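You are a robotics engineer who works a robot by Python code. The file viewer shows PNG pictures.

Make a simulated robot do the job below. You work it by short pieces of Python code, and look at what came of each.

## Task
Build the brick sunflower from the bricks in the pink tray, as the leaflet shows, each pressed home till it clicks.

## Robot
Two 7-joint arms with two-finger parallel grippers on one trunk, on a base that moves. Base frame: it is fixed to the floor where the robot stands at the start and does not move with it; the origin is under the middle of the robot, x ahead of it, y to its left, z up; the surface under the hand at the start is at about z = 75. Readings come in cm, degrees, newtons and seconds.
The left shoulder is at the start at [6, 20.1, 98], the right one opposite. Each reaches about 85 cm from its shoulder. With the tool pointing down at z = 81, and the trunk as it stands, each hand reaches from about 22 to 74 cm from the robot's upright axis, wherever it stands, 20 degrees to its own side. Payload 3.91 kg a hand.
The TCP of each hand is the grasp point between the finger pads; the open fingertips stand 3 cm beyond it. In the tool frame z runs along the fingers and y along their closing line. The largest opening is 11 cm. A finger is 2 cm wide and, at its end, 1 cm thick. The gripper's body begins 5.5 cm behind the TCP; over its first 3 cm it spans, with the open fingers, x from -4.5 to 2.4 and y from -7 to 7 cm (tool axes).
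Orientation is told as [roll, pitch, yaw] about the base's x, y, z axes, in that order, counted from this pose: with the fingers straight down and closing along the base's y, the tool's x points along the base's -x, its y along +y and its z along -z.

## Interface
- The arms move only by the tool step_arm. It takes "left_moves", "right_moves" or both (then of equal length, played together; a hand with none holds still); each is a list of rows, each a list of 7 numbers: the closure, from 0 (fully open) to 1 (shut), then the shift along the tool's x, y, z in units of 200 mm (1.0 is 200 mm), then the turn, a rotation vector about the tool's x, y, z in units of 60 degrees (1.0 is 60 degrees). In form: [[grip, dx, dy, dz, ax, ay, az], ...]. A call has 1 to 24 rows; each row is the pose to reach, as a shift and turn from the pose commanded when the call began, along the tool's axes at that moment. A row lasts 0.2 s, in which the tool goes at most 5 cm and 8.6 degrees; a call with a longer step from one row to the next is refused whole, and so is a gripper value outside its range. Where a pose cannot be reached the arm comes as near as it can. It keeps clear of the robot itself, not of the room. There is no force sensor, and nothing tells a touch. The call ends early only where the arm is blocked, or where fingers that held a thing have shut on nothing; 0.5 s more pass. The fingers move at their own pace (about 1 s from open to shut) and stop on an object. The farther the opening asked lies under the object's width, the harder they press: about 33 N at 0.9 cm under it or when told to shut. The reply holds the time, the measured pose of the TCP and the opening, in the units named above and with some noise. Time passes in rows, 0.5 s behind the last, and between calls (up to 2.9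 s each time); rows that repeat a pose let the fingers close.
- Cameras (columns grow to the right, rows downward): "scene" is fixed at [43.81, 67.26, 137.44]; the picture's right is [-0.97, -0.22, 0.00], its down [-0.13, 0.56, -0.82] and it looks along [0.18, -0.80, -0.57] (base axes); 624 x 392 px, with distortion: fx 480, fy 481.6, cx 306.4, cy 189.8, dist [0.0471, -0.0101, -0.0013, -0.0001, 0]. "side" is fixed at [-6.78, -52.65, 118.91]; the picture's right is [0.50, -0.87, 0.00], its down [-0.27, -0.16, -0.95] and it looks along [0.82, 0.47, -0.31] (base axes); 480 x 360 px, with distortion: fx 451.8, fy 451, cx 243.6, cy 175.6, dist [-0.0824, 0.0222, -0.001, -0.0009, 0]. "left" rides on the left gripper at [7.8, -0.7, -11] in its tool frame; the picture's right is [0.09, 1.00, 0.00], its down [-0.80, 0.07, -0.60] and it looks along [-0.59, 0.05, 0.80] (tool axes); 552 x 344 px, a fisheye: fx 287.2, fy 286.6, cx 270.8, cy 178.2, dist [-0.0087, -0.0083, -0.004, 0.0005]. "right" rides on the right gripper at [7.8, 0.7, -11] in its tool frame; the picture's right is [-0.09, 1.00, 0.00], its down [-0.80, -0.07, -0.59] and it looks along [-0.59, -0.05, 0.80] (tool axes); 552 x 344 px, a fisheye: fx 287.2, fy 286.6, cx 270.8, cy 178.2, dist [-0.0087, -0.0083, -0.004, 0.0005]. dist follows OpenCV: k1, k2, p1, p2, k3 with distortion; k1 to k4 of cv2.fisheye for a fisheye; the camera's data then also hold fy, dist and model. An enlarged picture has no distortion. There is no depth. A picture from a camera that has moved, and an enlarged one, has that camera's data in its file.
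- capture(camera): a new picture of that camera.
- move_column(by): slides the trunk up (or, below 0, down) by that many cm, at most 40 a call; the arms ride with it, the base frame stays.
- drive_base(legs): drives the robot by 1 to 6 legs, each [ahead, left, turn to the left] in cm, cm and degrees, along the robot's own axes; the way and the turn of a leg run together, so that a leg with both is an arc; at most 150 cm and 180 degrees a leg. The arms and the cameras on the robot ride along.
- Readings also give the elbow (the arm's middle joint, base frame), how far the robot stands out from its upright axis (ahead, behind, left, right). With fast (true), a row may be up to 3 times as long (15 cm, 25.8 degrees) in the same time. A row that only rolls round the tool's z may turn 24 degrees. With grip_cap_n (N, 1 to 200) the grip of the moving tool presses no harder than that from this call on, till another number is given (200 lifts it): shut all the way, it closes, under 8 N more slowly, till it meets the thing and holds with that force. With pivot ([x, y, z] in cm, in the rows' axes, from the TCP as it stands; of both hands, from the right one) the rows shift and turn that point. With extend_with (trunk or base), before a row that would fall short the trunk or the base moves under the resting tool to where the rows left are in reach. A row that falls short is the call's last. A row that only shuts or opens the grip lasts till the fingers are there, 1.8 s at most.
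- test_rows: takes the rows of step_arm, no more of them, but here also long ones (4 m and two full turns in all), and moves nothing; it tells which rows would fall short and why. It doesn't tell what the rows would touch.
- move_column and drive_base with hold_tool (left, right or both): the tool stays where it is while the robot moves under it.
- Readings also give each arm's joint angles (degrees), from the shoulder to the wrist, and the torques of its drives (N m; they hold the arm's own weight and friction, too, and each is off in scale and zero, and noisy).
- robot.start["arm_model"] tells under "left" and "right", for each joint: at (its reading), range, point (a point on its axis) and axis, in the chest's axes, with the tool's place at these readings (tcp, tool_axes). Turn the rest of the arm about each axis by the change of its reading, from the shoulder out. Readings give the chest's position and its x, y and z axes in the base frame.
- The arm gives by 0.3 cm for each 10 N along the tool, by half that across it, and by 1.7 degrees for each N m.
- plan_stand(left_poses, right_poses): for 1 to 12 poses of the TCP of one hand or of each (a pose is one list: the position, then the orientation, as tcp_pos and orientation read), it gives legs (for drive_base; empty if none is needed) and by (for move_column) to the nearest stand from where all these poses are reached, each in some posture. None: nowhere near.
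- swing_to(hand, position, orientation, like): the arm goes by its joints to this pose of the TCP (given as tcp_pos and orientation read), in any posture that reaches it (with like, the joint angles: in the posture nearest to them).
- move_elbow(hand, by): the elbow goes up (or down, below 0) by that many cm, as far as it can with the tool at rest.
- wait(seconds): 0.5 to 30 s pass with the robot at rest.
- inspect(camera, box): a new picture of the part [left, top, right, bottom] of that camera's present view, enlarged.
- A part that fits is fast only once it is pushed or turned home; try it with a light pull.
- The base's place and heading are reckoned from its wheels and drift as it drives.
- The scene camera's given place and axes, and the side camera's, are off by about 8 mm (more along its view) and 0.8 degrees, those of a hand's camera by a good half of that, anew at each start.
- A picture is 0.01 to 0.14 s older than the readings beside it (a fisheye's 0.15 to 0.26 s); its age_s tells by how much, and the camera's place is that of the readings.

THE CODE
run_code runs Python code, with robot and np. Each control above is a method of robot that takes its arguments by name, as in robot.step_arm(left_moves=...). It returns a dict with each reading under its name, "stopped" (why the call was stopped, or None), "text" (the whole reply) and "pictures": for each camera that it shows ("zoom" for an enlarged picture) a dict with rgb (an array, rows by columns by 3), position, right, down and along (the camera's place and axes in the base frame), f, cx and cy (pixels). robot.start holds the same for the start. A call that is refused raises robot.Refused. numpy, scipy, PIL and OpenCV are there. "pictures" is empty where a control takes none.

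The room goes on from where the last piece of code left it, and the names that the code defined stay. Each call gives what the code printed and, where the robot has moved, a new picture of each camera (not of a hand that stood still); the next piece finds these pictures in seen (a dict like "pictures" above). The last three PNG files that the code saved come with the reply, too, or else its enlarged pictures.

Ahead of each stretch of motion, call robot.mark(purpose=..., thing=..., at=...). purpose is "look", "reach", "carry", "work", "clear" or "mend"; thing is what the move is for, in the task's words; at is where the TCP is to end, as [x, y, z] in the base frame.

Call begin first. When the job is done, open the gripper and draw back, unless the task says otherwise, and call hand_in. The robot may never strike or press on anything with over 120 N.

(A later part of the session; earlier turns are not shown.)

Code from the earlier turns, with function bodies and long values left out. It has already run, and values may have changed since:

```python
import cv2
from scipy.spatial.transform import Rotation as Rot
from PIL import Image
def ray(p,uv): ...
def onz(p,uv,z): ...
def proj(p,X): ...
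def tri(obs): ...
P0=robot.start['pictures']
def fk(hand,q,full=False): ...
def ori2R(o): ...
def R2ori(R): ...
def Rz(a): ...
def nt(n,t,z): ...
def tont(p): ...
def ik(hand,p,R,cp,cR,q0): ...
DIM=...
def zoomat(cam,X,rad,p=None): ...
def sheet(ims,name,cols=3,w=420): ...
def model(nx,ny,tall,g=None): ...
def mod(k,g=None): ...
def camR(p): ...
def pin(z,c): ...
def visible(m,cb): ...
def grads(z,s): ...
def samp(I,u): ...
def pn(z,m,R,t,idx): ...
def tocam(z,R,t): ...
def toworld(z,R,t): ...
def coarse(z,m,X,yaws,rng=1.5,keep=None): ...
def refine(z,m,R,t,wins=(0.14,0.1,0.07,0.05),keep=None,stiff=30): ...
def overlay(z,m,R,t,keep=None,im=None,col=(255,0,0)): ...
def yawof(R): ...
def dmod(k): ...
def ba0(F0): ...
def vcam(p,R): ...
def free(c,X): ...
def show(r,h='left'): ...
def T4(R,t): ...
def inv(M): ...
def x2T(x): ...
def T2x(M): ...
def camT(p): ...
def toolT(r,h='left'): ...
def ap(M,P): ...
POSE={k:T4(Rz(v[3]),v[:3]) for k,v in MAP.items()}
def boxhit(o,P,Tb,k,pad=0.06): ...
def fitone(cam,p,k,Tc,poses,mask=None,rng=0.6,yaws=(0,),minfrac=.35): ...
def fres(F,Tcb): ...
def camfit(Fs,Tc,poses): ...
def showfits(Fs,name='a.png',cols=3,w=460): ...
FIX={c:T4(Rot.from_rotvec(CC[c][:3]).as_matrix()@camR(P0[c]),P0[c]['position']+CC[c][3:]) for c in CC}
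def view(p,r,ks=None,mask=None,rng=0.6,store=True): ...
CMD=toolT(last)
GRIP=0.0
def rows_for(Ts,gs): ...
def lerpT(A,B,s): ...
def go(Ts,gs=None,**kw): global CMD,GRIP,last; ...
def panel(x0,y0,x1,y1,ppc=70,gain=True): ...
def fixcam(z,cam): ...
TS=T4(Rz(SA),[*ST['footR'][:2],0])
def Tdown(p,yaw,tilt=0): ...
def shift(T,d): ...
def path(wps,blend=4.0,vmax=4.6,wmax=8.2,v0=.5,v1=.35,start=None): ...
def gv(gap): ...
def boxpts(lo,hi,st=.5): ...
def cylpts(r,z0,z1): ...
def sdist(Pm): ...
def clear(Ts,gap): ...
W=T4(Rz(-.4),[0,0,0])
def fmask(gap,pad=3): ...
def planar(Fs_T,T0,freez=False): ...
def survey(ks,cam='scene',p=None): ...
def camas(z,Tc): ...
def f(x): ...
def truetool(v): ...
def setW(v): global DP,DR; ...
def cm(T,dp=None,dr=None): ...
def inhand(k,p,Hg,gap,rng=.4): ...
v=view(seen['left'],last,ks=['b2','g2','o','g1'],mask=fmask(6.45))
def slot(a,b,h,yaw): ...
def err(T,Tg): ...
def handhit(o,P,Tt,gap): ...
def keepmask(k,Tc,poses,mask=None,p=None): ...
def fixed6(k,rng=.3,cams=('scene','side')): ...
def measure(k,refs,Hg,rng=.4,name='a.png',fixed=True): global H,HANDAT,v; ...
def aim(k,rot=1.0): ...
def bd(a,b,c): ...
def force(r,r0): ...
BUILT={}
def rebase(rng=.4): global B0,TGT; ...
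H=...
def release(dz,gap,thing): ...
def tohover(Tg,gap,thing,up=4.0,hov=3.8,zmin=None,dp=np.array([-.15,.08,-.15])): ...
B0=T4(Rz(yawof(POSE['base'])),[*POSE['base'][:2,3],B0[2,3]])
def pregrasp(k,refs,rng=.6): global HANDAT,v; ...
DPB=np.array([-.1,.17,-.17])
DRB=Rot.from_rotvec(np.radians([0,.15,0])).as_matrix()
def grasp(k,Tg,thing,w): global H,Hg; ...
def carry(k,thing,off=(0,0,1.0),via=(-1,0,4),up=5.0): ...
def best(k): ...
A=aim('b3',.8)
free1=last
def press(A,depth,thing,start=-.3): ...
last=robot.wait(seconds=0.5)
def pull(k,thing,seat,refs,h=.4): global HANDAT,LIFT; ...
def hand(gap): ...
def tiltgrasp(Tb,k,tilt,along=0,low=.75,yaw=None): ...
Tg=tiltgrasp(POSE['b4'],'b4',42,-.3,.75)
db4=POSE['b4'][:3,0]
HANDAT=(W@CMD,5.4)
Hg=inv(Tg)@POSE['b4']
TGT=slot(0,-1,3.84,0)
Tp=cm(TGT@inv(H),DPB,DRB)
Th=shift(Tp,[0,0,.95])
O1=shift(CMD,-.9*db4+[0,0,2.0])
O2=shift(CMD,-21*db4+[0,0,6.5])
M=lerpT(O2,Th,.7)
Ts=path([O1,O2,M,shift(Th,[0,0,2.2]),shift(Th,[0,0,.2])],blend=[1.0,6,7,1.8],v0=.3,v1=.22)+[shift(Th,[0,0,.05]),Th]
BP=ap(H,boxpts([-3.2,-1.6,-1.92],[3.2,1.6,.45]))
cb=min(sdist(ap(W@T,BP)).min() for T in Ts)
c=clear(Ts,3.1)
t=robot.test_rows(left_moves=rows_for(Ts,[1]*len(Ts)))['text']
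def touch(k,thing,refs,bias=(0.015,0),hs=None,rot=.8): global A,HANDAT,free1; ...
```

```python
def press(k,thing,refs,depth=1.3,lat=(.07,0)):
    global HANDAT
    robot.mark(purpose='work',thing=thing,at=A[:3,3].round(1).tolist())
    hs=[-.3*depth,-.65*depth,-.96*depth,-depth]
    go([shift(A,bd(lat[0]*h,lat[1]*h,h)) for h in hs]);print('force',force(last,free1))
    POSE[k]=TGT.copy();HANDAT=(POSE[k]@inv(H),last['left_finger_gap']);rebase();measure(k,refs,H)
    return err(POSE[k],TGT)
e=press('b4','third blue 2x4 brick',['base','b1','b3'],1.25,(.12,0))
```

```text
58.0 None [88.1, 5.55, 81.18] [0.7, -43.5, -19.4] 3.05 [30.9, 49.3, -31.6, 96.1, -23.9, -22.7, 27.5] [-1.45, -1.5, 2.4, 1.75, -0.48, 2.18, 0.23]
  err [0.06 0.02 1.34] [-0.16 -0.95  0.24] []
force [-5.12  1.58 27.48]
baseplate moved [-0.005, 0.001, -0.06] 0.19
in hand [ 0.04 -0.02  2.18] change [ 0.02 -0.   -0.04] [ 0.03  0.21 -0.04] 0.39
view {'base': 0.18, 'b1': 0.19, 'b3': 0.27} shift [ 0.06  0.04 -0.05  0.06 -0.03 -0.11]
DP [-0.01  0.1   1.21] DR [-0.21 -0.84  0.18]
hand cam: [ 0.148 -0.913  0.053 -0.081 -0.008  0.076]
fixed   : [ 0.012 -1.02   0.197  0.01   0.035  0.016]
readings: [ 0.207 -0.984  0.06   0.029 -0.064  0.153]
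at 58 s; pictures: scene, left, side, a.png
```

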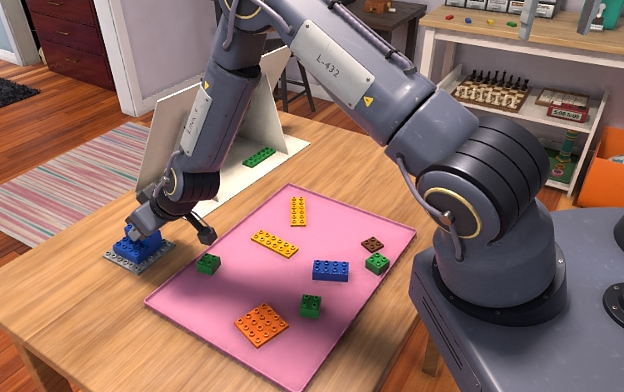

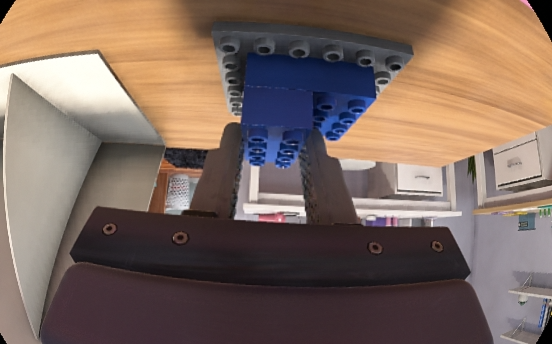

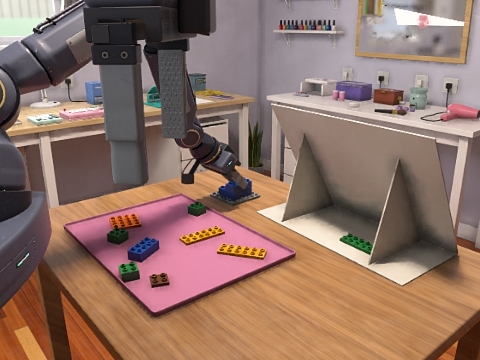

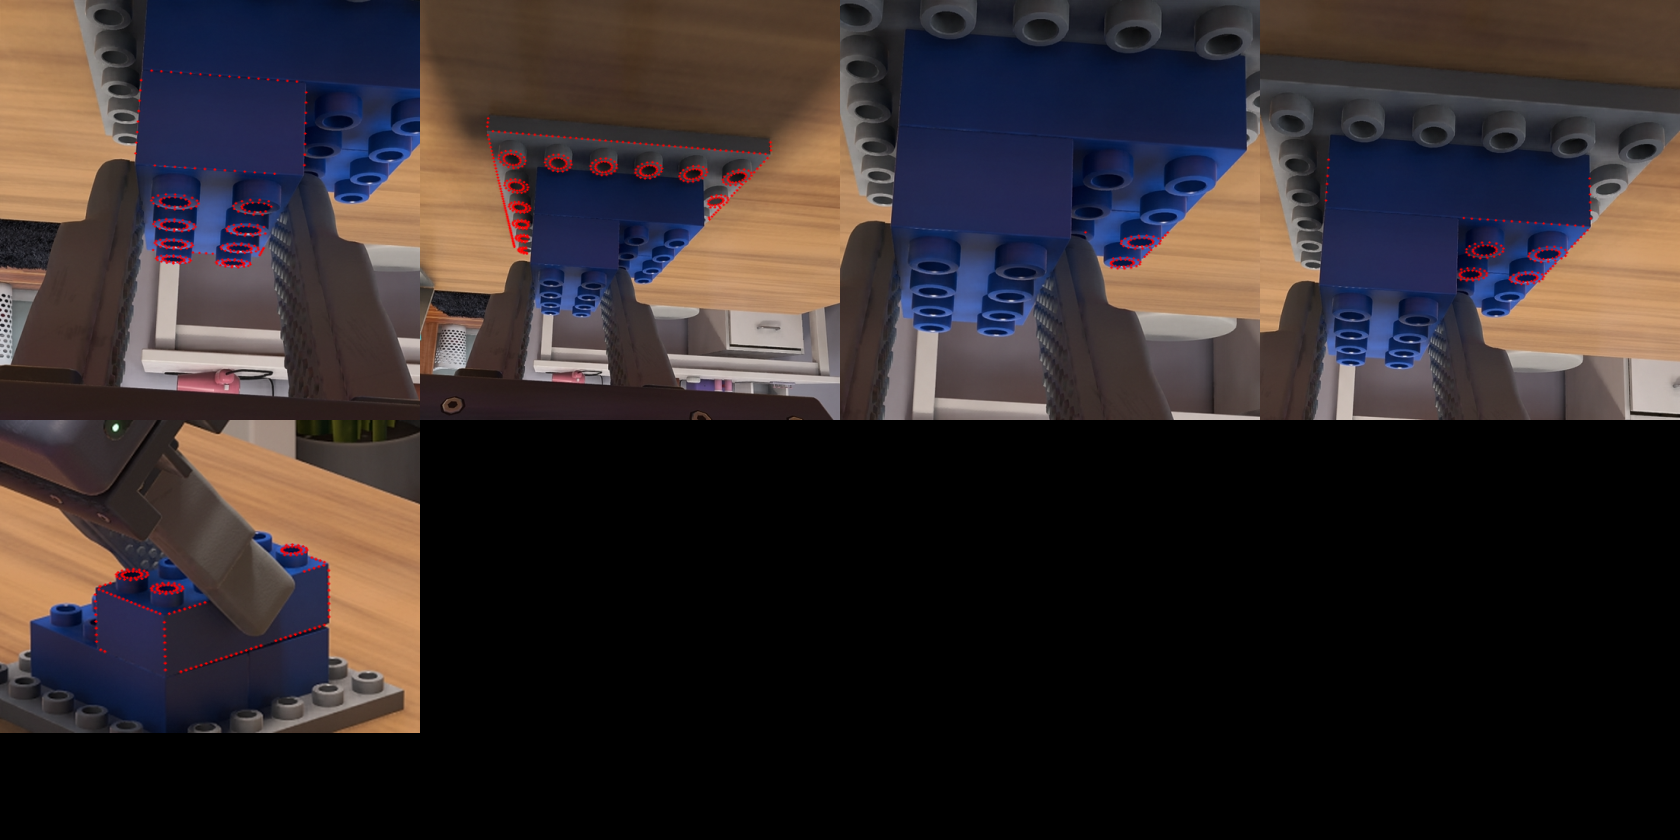

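```python
def rock(T,rv,c):
    R=Rot.from_rotvec(np.radians(bd(*rv))).as_matrix();return T4(R,c-R@c)@T
c=(CMD@H)[:3,3];C=CMD.copy()
go([shift(rock(C,(0,.9,0),c),[0,0,-.1]),shift(rock(C,(0,1.7,0),c),[0,0,-.2]),shift(rock(C,(0,1.8,0),c),[0,0,-.22])]);print(force(last,free1))
POSE['b4']=TGT.copy();measure('b4',['base','b1','b3'],H)
def closeup(X,rad,name='b.png',cams=('scene','side')):
    ims=[(255*(zoomat(cam,ap(camT(P0[cam])@inv(FIX[cam]),X),rad,P0[cam])['rgb']/255)**.6).astype(np.uint8) for cam in cams]
    ims=[cv2.resize(i,(int(i.shape[1]*560/i.shape[0]),560),interpolation=cv2.INTER_CUBIC) for i in ims];Image.fromarray(np.hstack(ims)).save(name)
closeup(TGT[:3,3]-[0,0,1.9],3.4)
```

```text
58.8 None [88.06, 5.7, 81.14] [0.2, -42.6, -19.3] 3.05 [31.8, 48.8, -30.4, 95.4, -25.2, -21.1, 28.1] [-0.98, -2.07, 2.1, 2.59, -0.62, 2.47, 0.2]
  err [-0.03  0.19  1.48] [-0.79 -1.68  0.  ] []
[-1.86  1.49 25.94]
in hand [ 0.02 -0.02  2.18] change [-0.02 -0.    0.01] [-0.06  0.35  0.08] 0.44
view {'base': 0.16, 'b1': 0.19, 'b3': 0.3} shift [ 0.1   0.1  -0.03 -0.02 -0.09  0.02]
DP [0.01 0.11 1.34] DR [-0.75 -1.7   0.18]
hand cam: [ 0.012  0.249  0.038 -0.026 -0.002  0.006]
fixed   : [-0.101  0.123 -0.079  0.171  0.173 -0.112]
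readings: [-0.006  0.198 -0.102 -0.051  0.028  0.133]
at 59 s; pictures: scene, side, a.png, b.png
```

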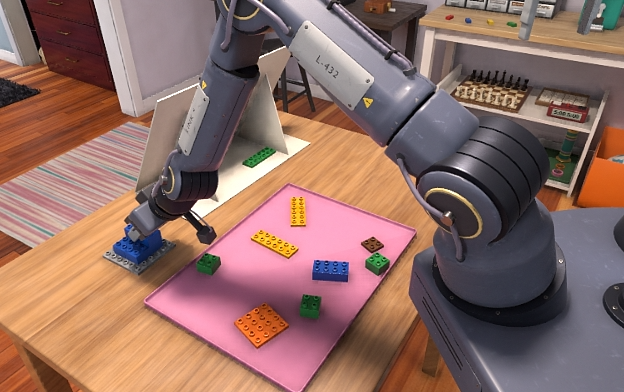

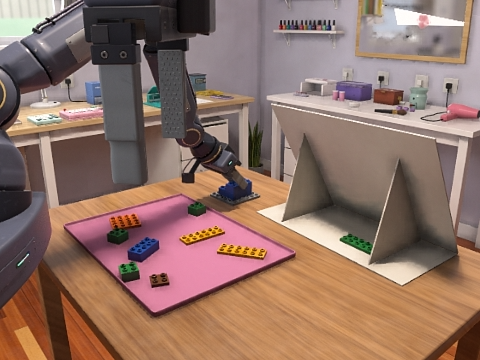

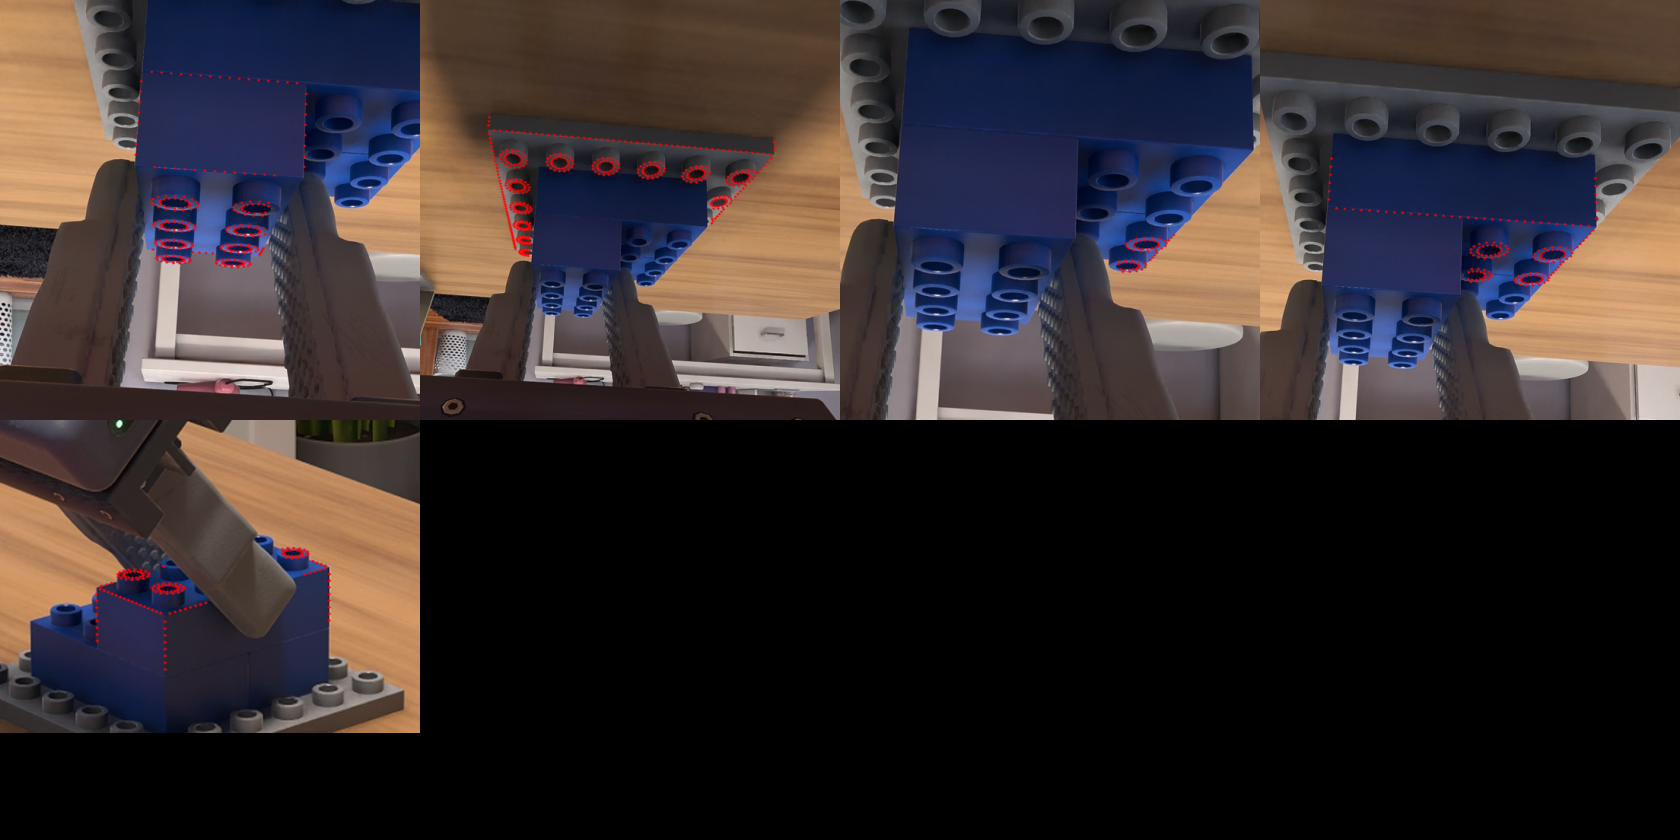

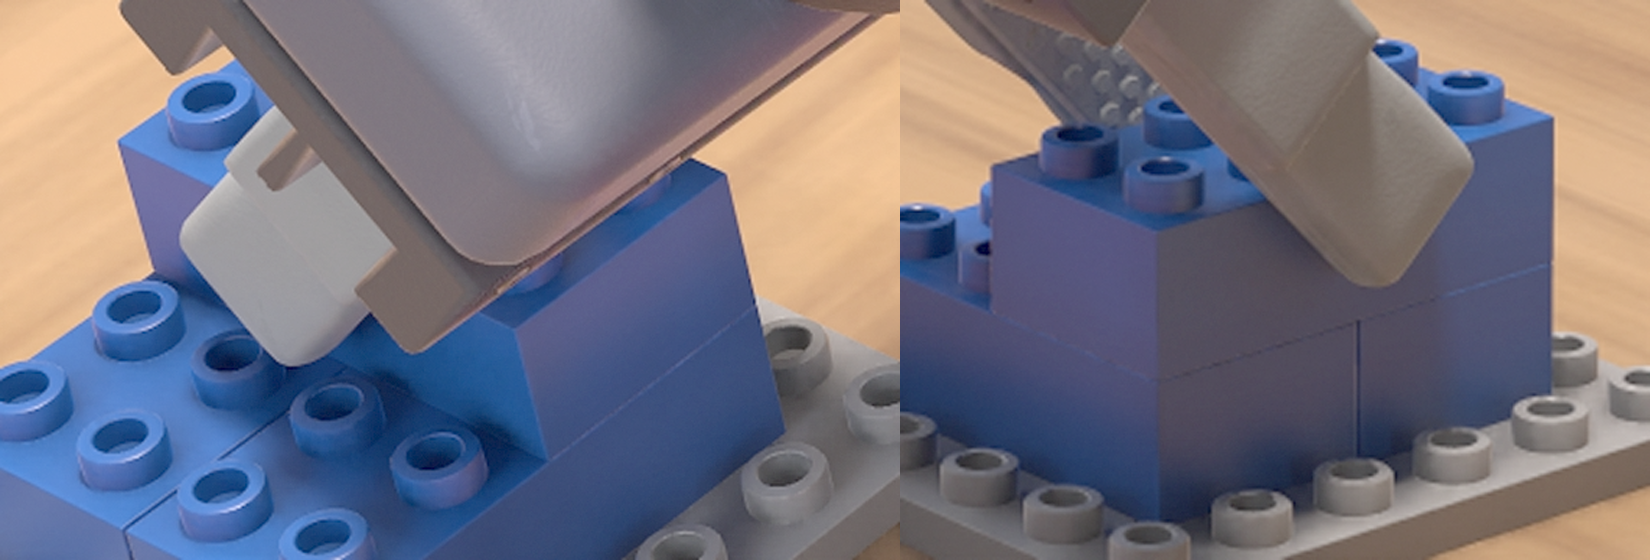

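```python
SEAT=shift(A,[0,0,-.03]);es=pull('b4','third blue 2x4 brick',SEAT,['base'])
assert es['base'][5]>.2
release(LIFT+.03,5.4,'third blue 2x4 brick')
Tg=Tdown(POSE['b2'][:3,3]+[0,0,1.9],yawof(POSE['b2'])-90)
def tohover(Tg,gap,thing,up=4.0,hov=3.6,dp=np.array([-.2,.06,-.12]),via=None):
    Th=cm(shift(Tg,[0,0,hov]),dp,np.eye(3));U=shift(CMD,[0,0,up]);M=shift(Th,[0,0,max(1.5,.6*(U[2,3]-Th[2,3]))])
    Ts=path([U]+([via(U,M)] if via else [])+[M,shift(Th,[0,0,.25])],blend=[min(2.0,up/2)]+([7] if via else [])+[4],v1=.3)+[Th];gs=[GRIP if i<2 else gv(gap) for i in range(len(Ts))]
    c=clear(Ts,max(gap,last['left_finger_gap']));t=robot.test_rows(left_moves=rows_for(Ts,gs))['text'];print(len(Ts),c,t)
    assert t.startswith('every') and min(c.values())>1.5
    robot.mark(purpose='reach',thing=thing,at=cm(Tg,dp,np.eye(3))[:3,3].round(1).tolist());go(Ts,gs)
tohover(Tg,8.0,'fourth blue 2x4 brick')
HANDAT=(W@CMD,8.0);rebase();pregrasp('b2',['g3','g2','y2','y1'])
```

```text
59.7 None [88.2, 5.56, 81.5] [0.3, -42.5, -19.2] 3.05 [30.4, 48.2, -31.9, 96.2, -26.3, -21.1, 29.8] [-4.25, -15.99, -0.77, -3.81, 0.24, -0.71, 0.15]
  err [0.02 0.08 0.04] [-0.1   0.09  0.17] []
b4 [0.031 0.294 0.198 0.181 0.057 0.287]
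base [ 0.09  -0.006  0.025  0.065 -0.075  0.353]
60.8 None [88.09, 5.51, 81.13] [0.4, -42.5, -19.2] 5.43 [30.6, 48.7, -31.8, 96.1, -26.1, -21.5, 29.8] [-3.81, -15.38, -0.46, -3.9, 0.13, -0.55, 0.23]
  err [-0.09  0.03  0.05] [-0.03  0.07  0.23] []
13 {'fl': 17.2, 'fr': 11.0, 'body': 10.7, 'cam': 21.4, 'wrist': 11.7} every row is in reach
63.9 None [52.76, 5.4, 82.99] [-0.1, -0.1, -83.0] 8.04 [13.5, 29.7, -17.0, 136.9, -62.3, 10.4, 15.1] [-2.41, -8.67, 1.78, -1.27, 0.09, 0.1, 0.16]
  err [-0.19  0.1   0.18] [-0.11  0.09  0.23] []
baseplate moved [0.004, -0.038, 0.04] 0.17
b2 [ 0.   -0.02] 0.05 0.15 | 
view {'b2': 0.2, 'g3': 0.18, 'g2': 0.64, 'y1': 0.18} shift [-0.31 -0.11 -0.08 -0.03 -0.08  0.21]
DP [-0.28 -0.01  0.05] DR [-0.41  0.16  0.33]
at 64 s; pictures: scene, left, side, a.png
```

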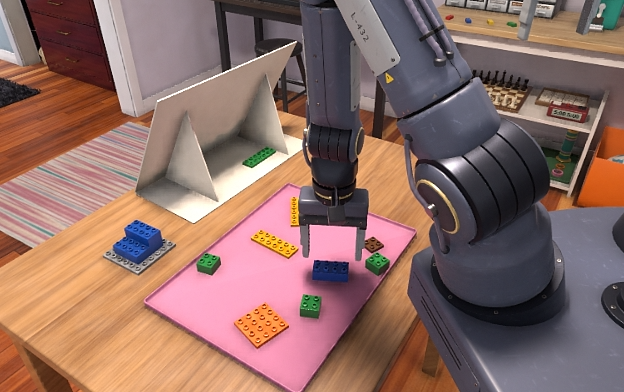

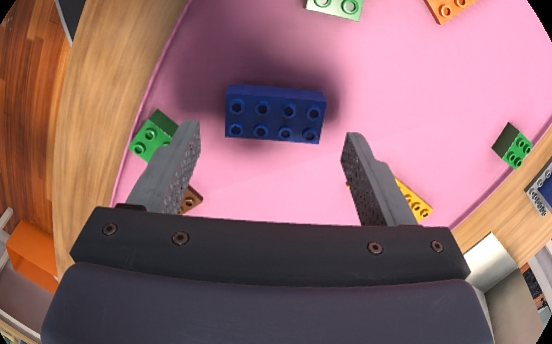

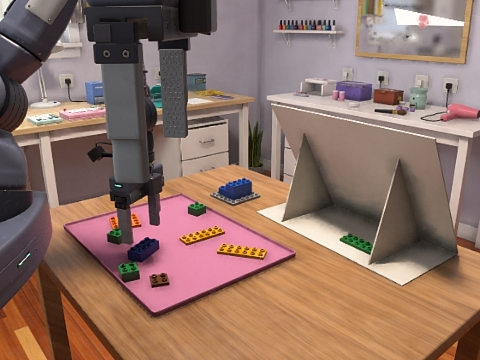

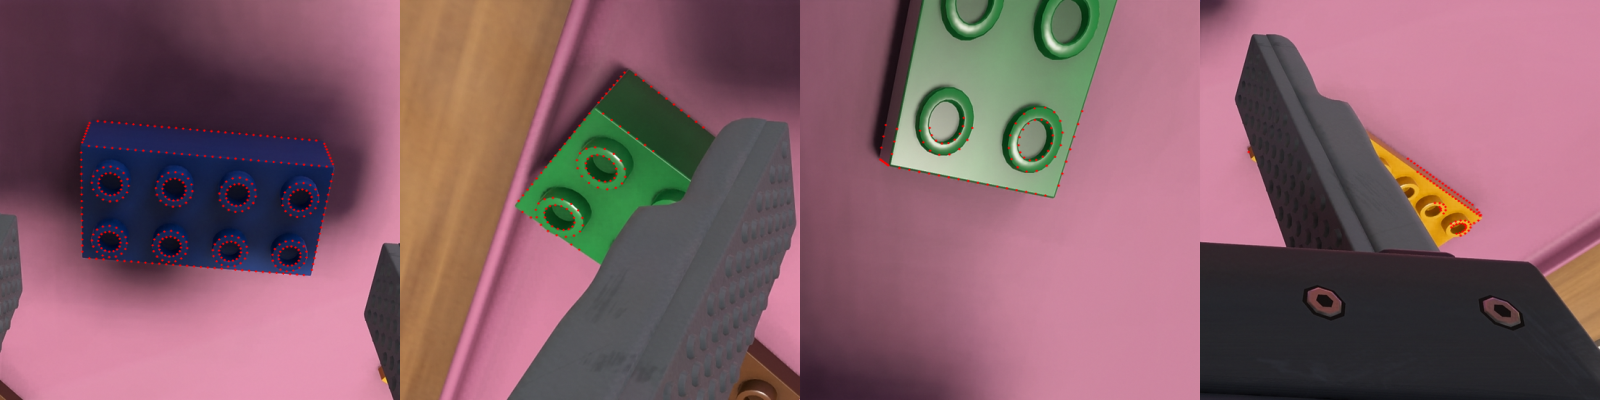

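```python
DPT=np.array([-.19,.06,-.13])
def soften(w=.35):
    global DP,DR
    DP=w*DP+(1-w)*DPT;DR=Rot.from_rotvec(w*Rot.from_matrix(DR).as_rotvec()+(1-w)*np.radians([0,.1,.1])).as_matrix()
soften();grasp('b2',Tg,'fourth blue 2x4 brick',6.3)
TGT=slot(0,1,3.84,0)
def carry(k,thing,off=(0,0,1.0),via=(-1,0,4),up=5.0):
    Tp=cm(TGT@inv(H),DPB,DRB);Th=shift(Tp,bd(*off));print('tool yaw',R2ori(Tp[:3,:3]))
    Ts=path([shift(CMD,[0,0,up]),shift(Th,bd(*via)),shift(Th,[0,0,.2])],blend=3.5,v1=.22)+[shift(Th,[0,0,.06]),Th]
    c=clear(Ts,last['left_finger_gap']);t=robot.test_rows(left_moves=rows_for(Ts,[1]*len(Ts)))['text'];print(len(Ts),c,t)
    BP=ap(H,boxpts([-DIM[k][0]*.8,-DIM[k][1]*.8,-DIM[k][2]],[DIM[k][0]*.8,DIM[k][1]*.8,0],.4));Td=[lerpT(a,b,s) for a,b in zip(Ts,Ts[1:]) for s in(0,.33,.66)]
    def bdist(P,j):
        q=ap(inv(POSE[j]),P);return np.linalg.norm(np.maximum(0,np.c_[abs(q[:,0])-DIM[j][0]*.8,abs(q[:,1])-DIM[j][1]*.8,q[:,2]-.45]),axis=1).min()
    dm=min(bdist(ap(W@T,BP)+DPB,j) for T in Td for j in POSE if j!=k);print('load clearance',round(dm,2))
    assert t.startswith('every') and min(c.values())>1.5 and dm>.35
    robot.mark(purpose='carry',thing=thing,at=Tp[:3,3].round(1).tolist());go(Ts,1.0)
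carry('b2','fourth blue 2x4 brick',off=(0,.5,1.0),via=(-1,2,4),up=6)
measure('b2',['base','b1','b3','b4'],H)
```

```text
67.1 None [52.99, 5.44, 79.38] [0.3, 0.1, -83.5] 6.26 [0.6, 43.7, -34.7, 134.9, -65.3, -5.4, 21.4] [-2.91, -8.05, 0.88, -0.17, -0.03, 0.18, 0.21]
  err [0.02 0.12 0.22] [-0.01 -0.17 -0.09] []
in hand [ 0.07 -0.01  1.95] change [ 0.07 -0.01  0.05] [ 0.14  0.14 -0.05] 0.26
tool yaw [   0.28   -0.1  -108.88]
15 {'fl': 13.2, 'fr': 16.1, 'body': 10.1, 'cam': 20.9, 'wrist': 7.8} every row is in reach
load clearance 0.5
70.9 None [90.66, 8.56, 82.34] [0.3, -0.3, -108.7] 6.26 [60.4, 53.4, 17.2, 55.0, -30.1, 59.3, -83.4] [-3.85, -19.56, 3.38, -5.69, 0.02, 0.13, 0.25]
  err [-0.11  0.2  -0.15] [-0.2   0.05  0.18] []
in hand [ 0.08 -0.01  1.96] change [ 0.01 -0.    0.01] [-0.07 -0.15 -0.01] 0.25
view {'base': 0.29, 'b4': 0.1} shift [ 0.1  -0.06  0.02 -0.17 -0.07  0.25]
DP [-0.22  0.19 -0.23] DR [-0.2   0.05  0.25]
hand cam: [-0.3   -0.229  0.268 -0.115  0.486  0.929]
fixed   : [-0.152 -0.174  0.391 -0.066  0.445  0.975]
readings: [-0.35  -0.253  0.255  0.026  0.554  1.096]
at 71 s; pictures: scene, left, side, a.png
```

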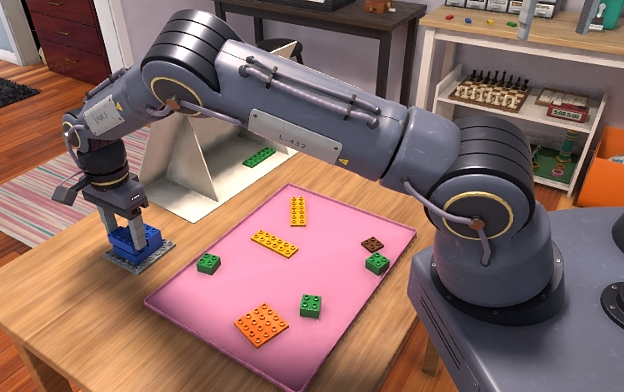

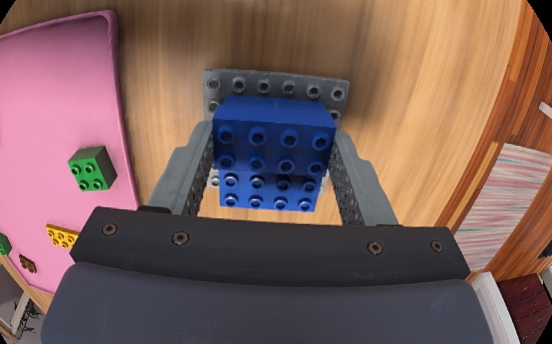

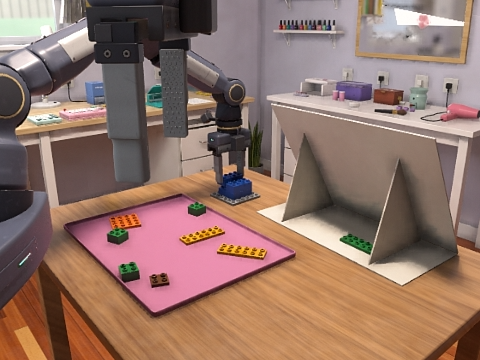

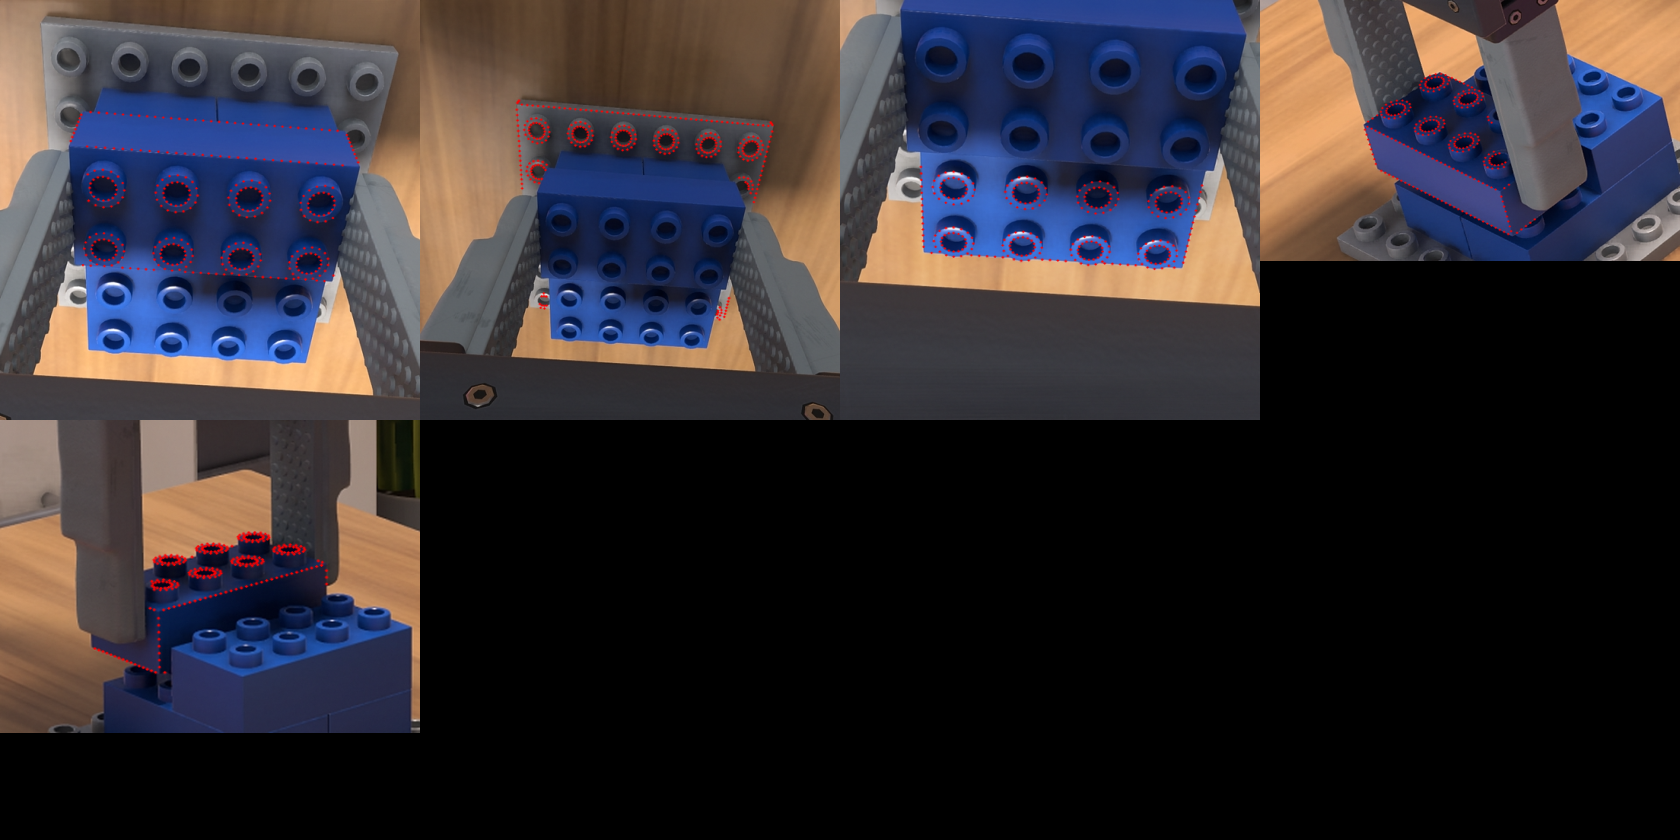

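```python
def touch(k,thing,refs,bias=(0.015,0),rot=.8):
    global A,free1,HANDAT
    e=best(k);print(e);free1=last;A=shift(aim(k,rot),bd(*bias,0))
    robot.mark(purpose='carry',thing=thing,at=A[:3,3].round(1).tolist())
    h0=e[5];hs=[h0-.3*(h0-.5),h0-.65*(h0-.5),.5,.38,.22,.08]
    Ts=[shift(A,[0,0,h]) for h in hs];Ts[0]=shift(Ts[0],bd(.3*e[3],.3*e[4],0))
    go(Ts);print('force',force(last,free1))
    POSE[k]=shift(TGT,[0,0,.33]);HANDAT=(POSE[k]@inv(H),last['left_finger_gap']);rebase();measure(k,refs,H)
    e=err(POSE[k],TGT);return np.hypot(e[3],e[4])<.05 and e[5]<.375
refs=['base','b4'];ok=touch('b2','fourth blue 2x4 brick',refs,bias=(0,-.02))
if ok: e=press('b2','fourth blue 2x4 brick',refs,1.5)
```

```text
[-0.26 -0.21  0.3  -0.09  0.47  0.95]
72.3 None [90.72, 7.98, 81.81] [0.0, 0.1, -109.3] 6.26 [59.5, 54.5, 16.8, 54.3, -30.6, 59.3, -83.2] [-2.8, -17.75, 2.77, -5.17, -0.04, 0.01, 0.16]
  err [0.02 0.12 0.19] [ 0.03  0.11 -0.18] []
force [-0.56 -0.51  3.77]
baseplate moved [-0.004, -0.095, -0.301] 0.26
in hand [ 0.09 -0.01  1.95] change [ 0.01  0.   -0.01] [-0.06  0.   -0.02] 0.26
view {'base': 0.27, 'b4': 0.11} shift [ 0.04 -0.08  0.04 -0.16 -0.07  0.14]
DP [-0.22  0.08  0.06] DR [ 0.    0.06 -0.06]
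hand cam: [ 0.089 -0.046  0.031  0.007 -0.004  0.356]
fixed   : [0.15  0.179 0.158 0.009 0.007 0.348]
readings: [ 0.074 -0.043  0.016  0.201  0.077  0.505]
73.3 None [90.56, 8.08, 81.45] [0.2, 0.2, -109.2] 6.26 [59.4, 55.3, 16.6, 53.5, -30.7, 59.0, -83.2] [-1.64, -5.49, 1.45, -0.07, 0.26, -0.76, 0.23]
  err [-0.04  0.19  1.41] [ 0.06 -0.11 -0.08] []
force [-3.68  1.44 27.33]
baseplate moved [0.0, -0.0, -0.014] 0.28
in hand [ 0.1  -0.01  1.93] change [ 0.01  0.   -0.01] [0.21 0.45 0.08] 0.36
view {'base': 0.25, 'b4': 0.12} shift [ 0.08  0.03  0.1  -0.15 -0.01  0.06]
DP [-0.14  0.03  1.27] DR [ 0.13 -0.28 -0.06]
hand cam: [ 0.773 -0.116 -0.029 -0.    -0.006  0.004]
fixed   : [ 0.358  0.074  0.182  0.006  0.004 -0.01 ]
readings: [ 0.667 -0.014 -0.003  0.09   0.096  0.109]
at 73 s; pictures: scene, left, side, a.png
```

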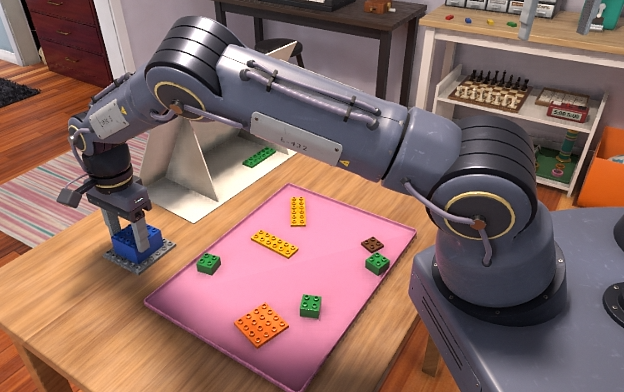

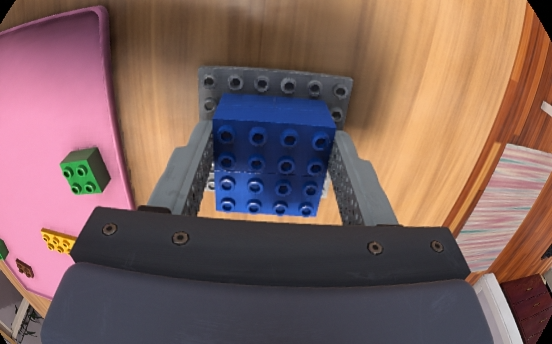

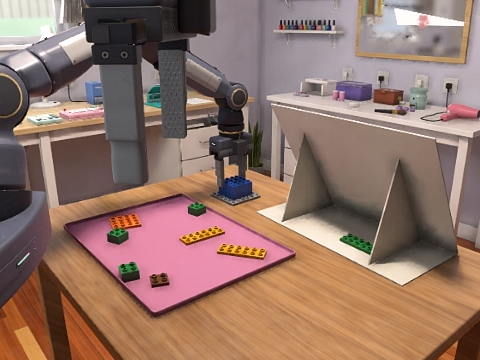

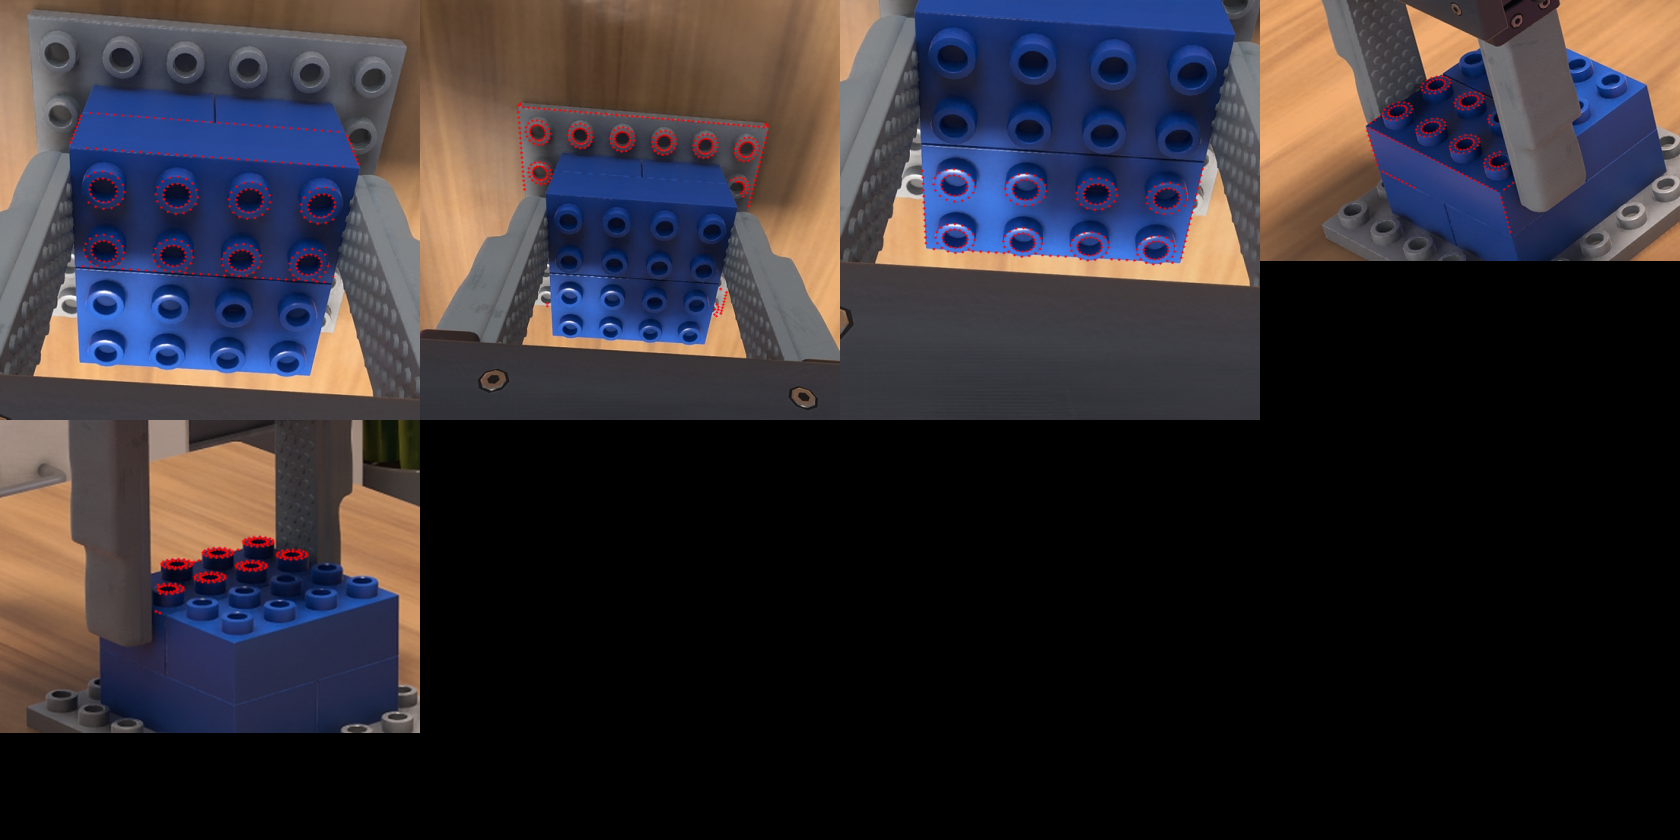

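```python
es=pull('b2','fourth blue 2x4 brick',A,['base'])
assert es['base'][5]>.2
release(LIFT+.03,8.0,'fourth blue 2x4 brick')
Tg=Tdown(POSE['g2'][:3,3]+[0,0,1.95],yawof(POSE['g2']))
tohover(Tg,5.2,'green 2x2 brick')
HANDAT=(W@CMD,5.2);rebase()
def audit(ks=None):
    with np.printoptions(precision=3):
        for j in ks or ['base']+list(BUILT):
            T,F=fixed6(j,.2)
            if T is not None: print(j,err(T,POSE[j]),[round(f['med'],2) for f in F])
audit();closeup(B0[:3,3]+[0,0,2.2],5)
pregrasp('g2',['o','g3','br'])
```

```text
74.0 None [90.59, 7.94, 81.93] [-0.1, 0.1, -109.2] 6.26 [59.3, 54.3, 16.6, 54.4, -30.4, 59.4, -83.1] [-3.33, -20.35, 3.62, -5.43, 0.06, 0.08, 0.16]
  err [-0.11  0.08 -0.01] [ 0.06  0.2  -0.08] []
b2 [ 0.115  0.418  0.095 -0.011 -0.099  0.449]
base [-0.032  0.182  0.078 -0.032 -0.109  0.454]
75.1 None [90.63, 8.07, 81.48] [-0.1, 0.1, -109.2] 8.04 [59.4, 54.8, 16.5, 54.1, -30.5, 59.2, -83.2] [-3.44, -19.23, 3.2, -5.68, 0.03, 0.1, 0.17]
  err [-0.07  0.21  0.03] [ 0.06  0.2  -0.08] []
12 {'fl': 12.4, 'fr': 15.8, 'body': 9.4, 'cam': 20.0, 'wrist': 7.3} every row is in reach
78.6 None [54.66, 14.35, 82.9] [0.1, -0.3, -87.5] 5.27 [26.6, 24.9, -27.0, 141.3, -70.1, 1.6, -2.8] [-1.75, -7.66, 0.7, -0.66, -0.05, -0.03, 0.13]
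  err [-0.03  0.17  0.04] [-0.3  -0.11  0.02] []
baseplate moved [-0.021, 0.01, 0.019] 0.2
base [ 0.028 -0.024  0.049  0.009  0.008 -0.001] [0.03, 0.27]
b4 [ 0.098 -0.045  0.097  0.021 -0.002 -0.025] [0.2, 0.27]
b2 [ 0.114 -0.003  0.006  0.023 -0.007 -0.017] [0.17, 0.39]
g2 [-0. -0.] 0.08 0.18 | 
view {'g2': 0.28, 'o': 0.17} shift [-0.16 -0.02  0.02 -0.26 -0.01  0.06]
DP [-0.18  0.04 -0.1 ] DR [-0.36 -0.04  0.03]
at 79 s; pictures: scene, left, side, b.png, a.png
```

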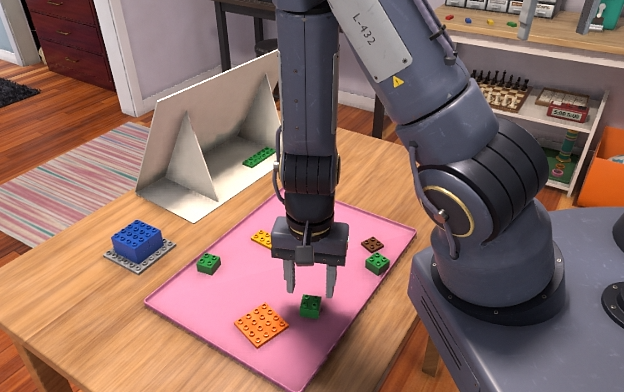

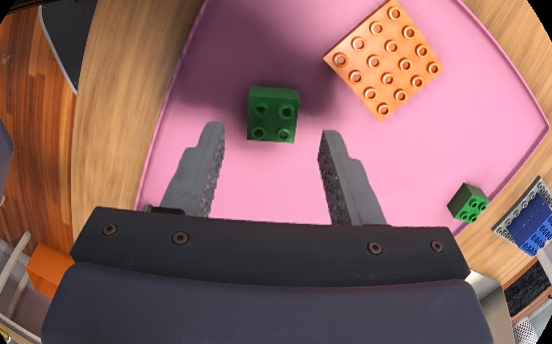

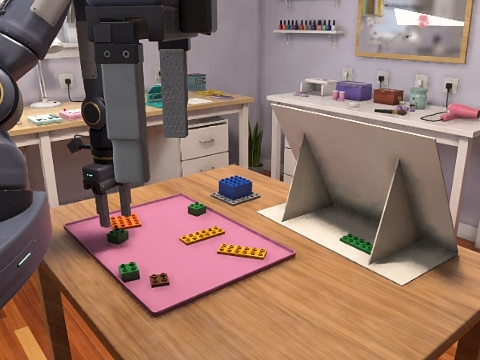

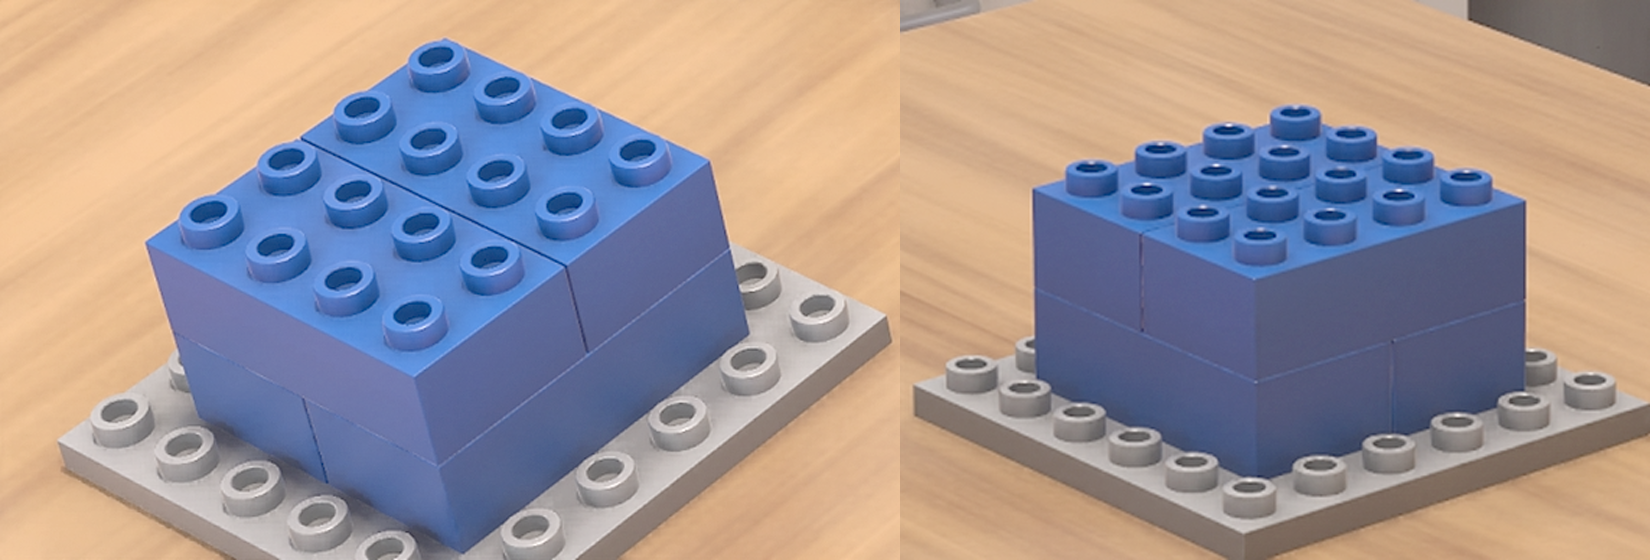

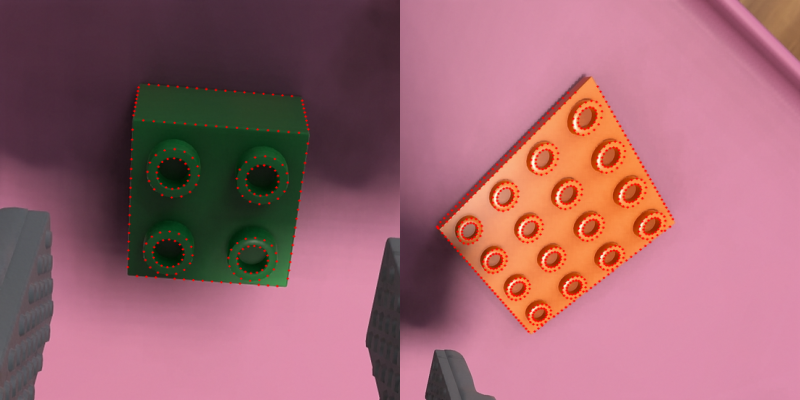

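```python
soften();grasp('g2',Tg,'green 2x2 brick',3.1)
TGT=slot(0,0,5.76,-90);DPB=np.array([-.17,.14,-.18])
carry('g2','green 2x2 brick',off=(0,0,1.0),via=(-1,0,4),up=7)
refs=['base','b2','b4'];measure('g2',refs,H)
assert np.linalg.norm(err(POSE['g2'],TGT)[3:]-err(v['fixed'],TGT)[3:])<.2
ok=touch('g2','green 2x2 brick',refs,bias=(.015,.02))
if ok: e=press('g2','green 2x2 brick',refs,1.25)
```

```text
80.9 None [54.71, 14.43, 79.42] [-0.1, 0.1, -87.6] 3.03 [14.8, 40.8, -42.9, 139.2, -61.2, -14.5, -7.1] [-2.93, -8.7, -0.1, 0.83, 0.03, 0.07, 0.15]
  err [0.03 0.24 0.16] [-0.03  0.15 -0.  ] []
in hand [-0.03 -0.02  2.03] change [-0.03 -0.02  0.08] [-0.14  0.07 -0.01] 0.35
tool yaw [   0.     -0.02 -109.13]
14 {'fl': 11.0, 'fr': 12.6, 'body': 7.5, 'cam': 18.4, 'wrist': 5.8} every row is in reach
load clearance 0.56
85.2 None [90.03, 6.49, 84.48] [-0.3, -0.1, -109.2] 3.03 [57.6, 51.6, 16.7, 55.4, -30.0, 61.7, -81.7] [-3.3, -19.26, 3.23, -5.68, 0.06, 0.05, 0.13]
  err [-0.13  0.07 -0.02] [ 0.02  0.31 -0.07] []
in hand [-0.02 -0.02  2.03] change [ 0.01 -0.    0.  ] [ 0.07 -0.06  0.05] 0.23
view {'base': 0.37, 'b2': 0.33} shift [-1.55 -0.21 -0.3  -0.01 -0.67  0.14]
DP [-0.06  0.15 -0.13] DR [-1.3   0.94 -0.04]
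hand cam: [-1.55   0.383 -0.091  0.09   0.006  1.051]
fixed   : [ 0.031  0.156  0.112 -0.003 -0.109  1.083]
readings: [-0.034  0.197 -0.166  0.115 -0.063  1.249]
[-1.08  0.31 -0.03  0.04 -0.05  1.07]
86.5 None [90.1, 6.63, 84.1] [-0.1, 0.7, -109.3] 3.03 [57.4, 52.3, 16.2, 55.5, -30.5, 60.7, -81.4] [-2.5, -14.48, 2.46, -4.15, -0.04, -0.06, 0.18]
  err [-0.04  0.16  0.59] [-0.02  0.38 -0.19] []
force [-0.61 -0.21  8.09]
baseplate moved [0.003, -0.006, -0.052] 0.26
in hand [-0.01 -0.02  2.02] change [ 0.01 -0.   -0.02] [ 0.03 -0.13  0.06] 0.32
view {'base': 0.38, 'b2': 0.3} shift [-1.47  0.02 -0.04 -0.22 -0.42  0.03]
DP [-0.13  0.25  0.29] DR [-1.53  0.72 -0.01]
hand cam: [-0.959 -0.126 -0.043 -0.037  0.153  0.492]
fixed   : [ 0.969 -0.016  0.071 -0.035  0.087  0.421]
readings: [ 0.544  0.024 -0.157  0.127  0.173  0.675]
at 87 s; pictures: scene, left, side, a.png
```

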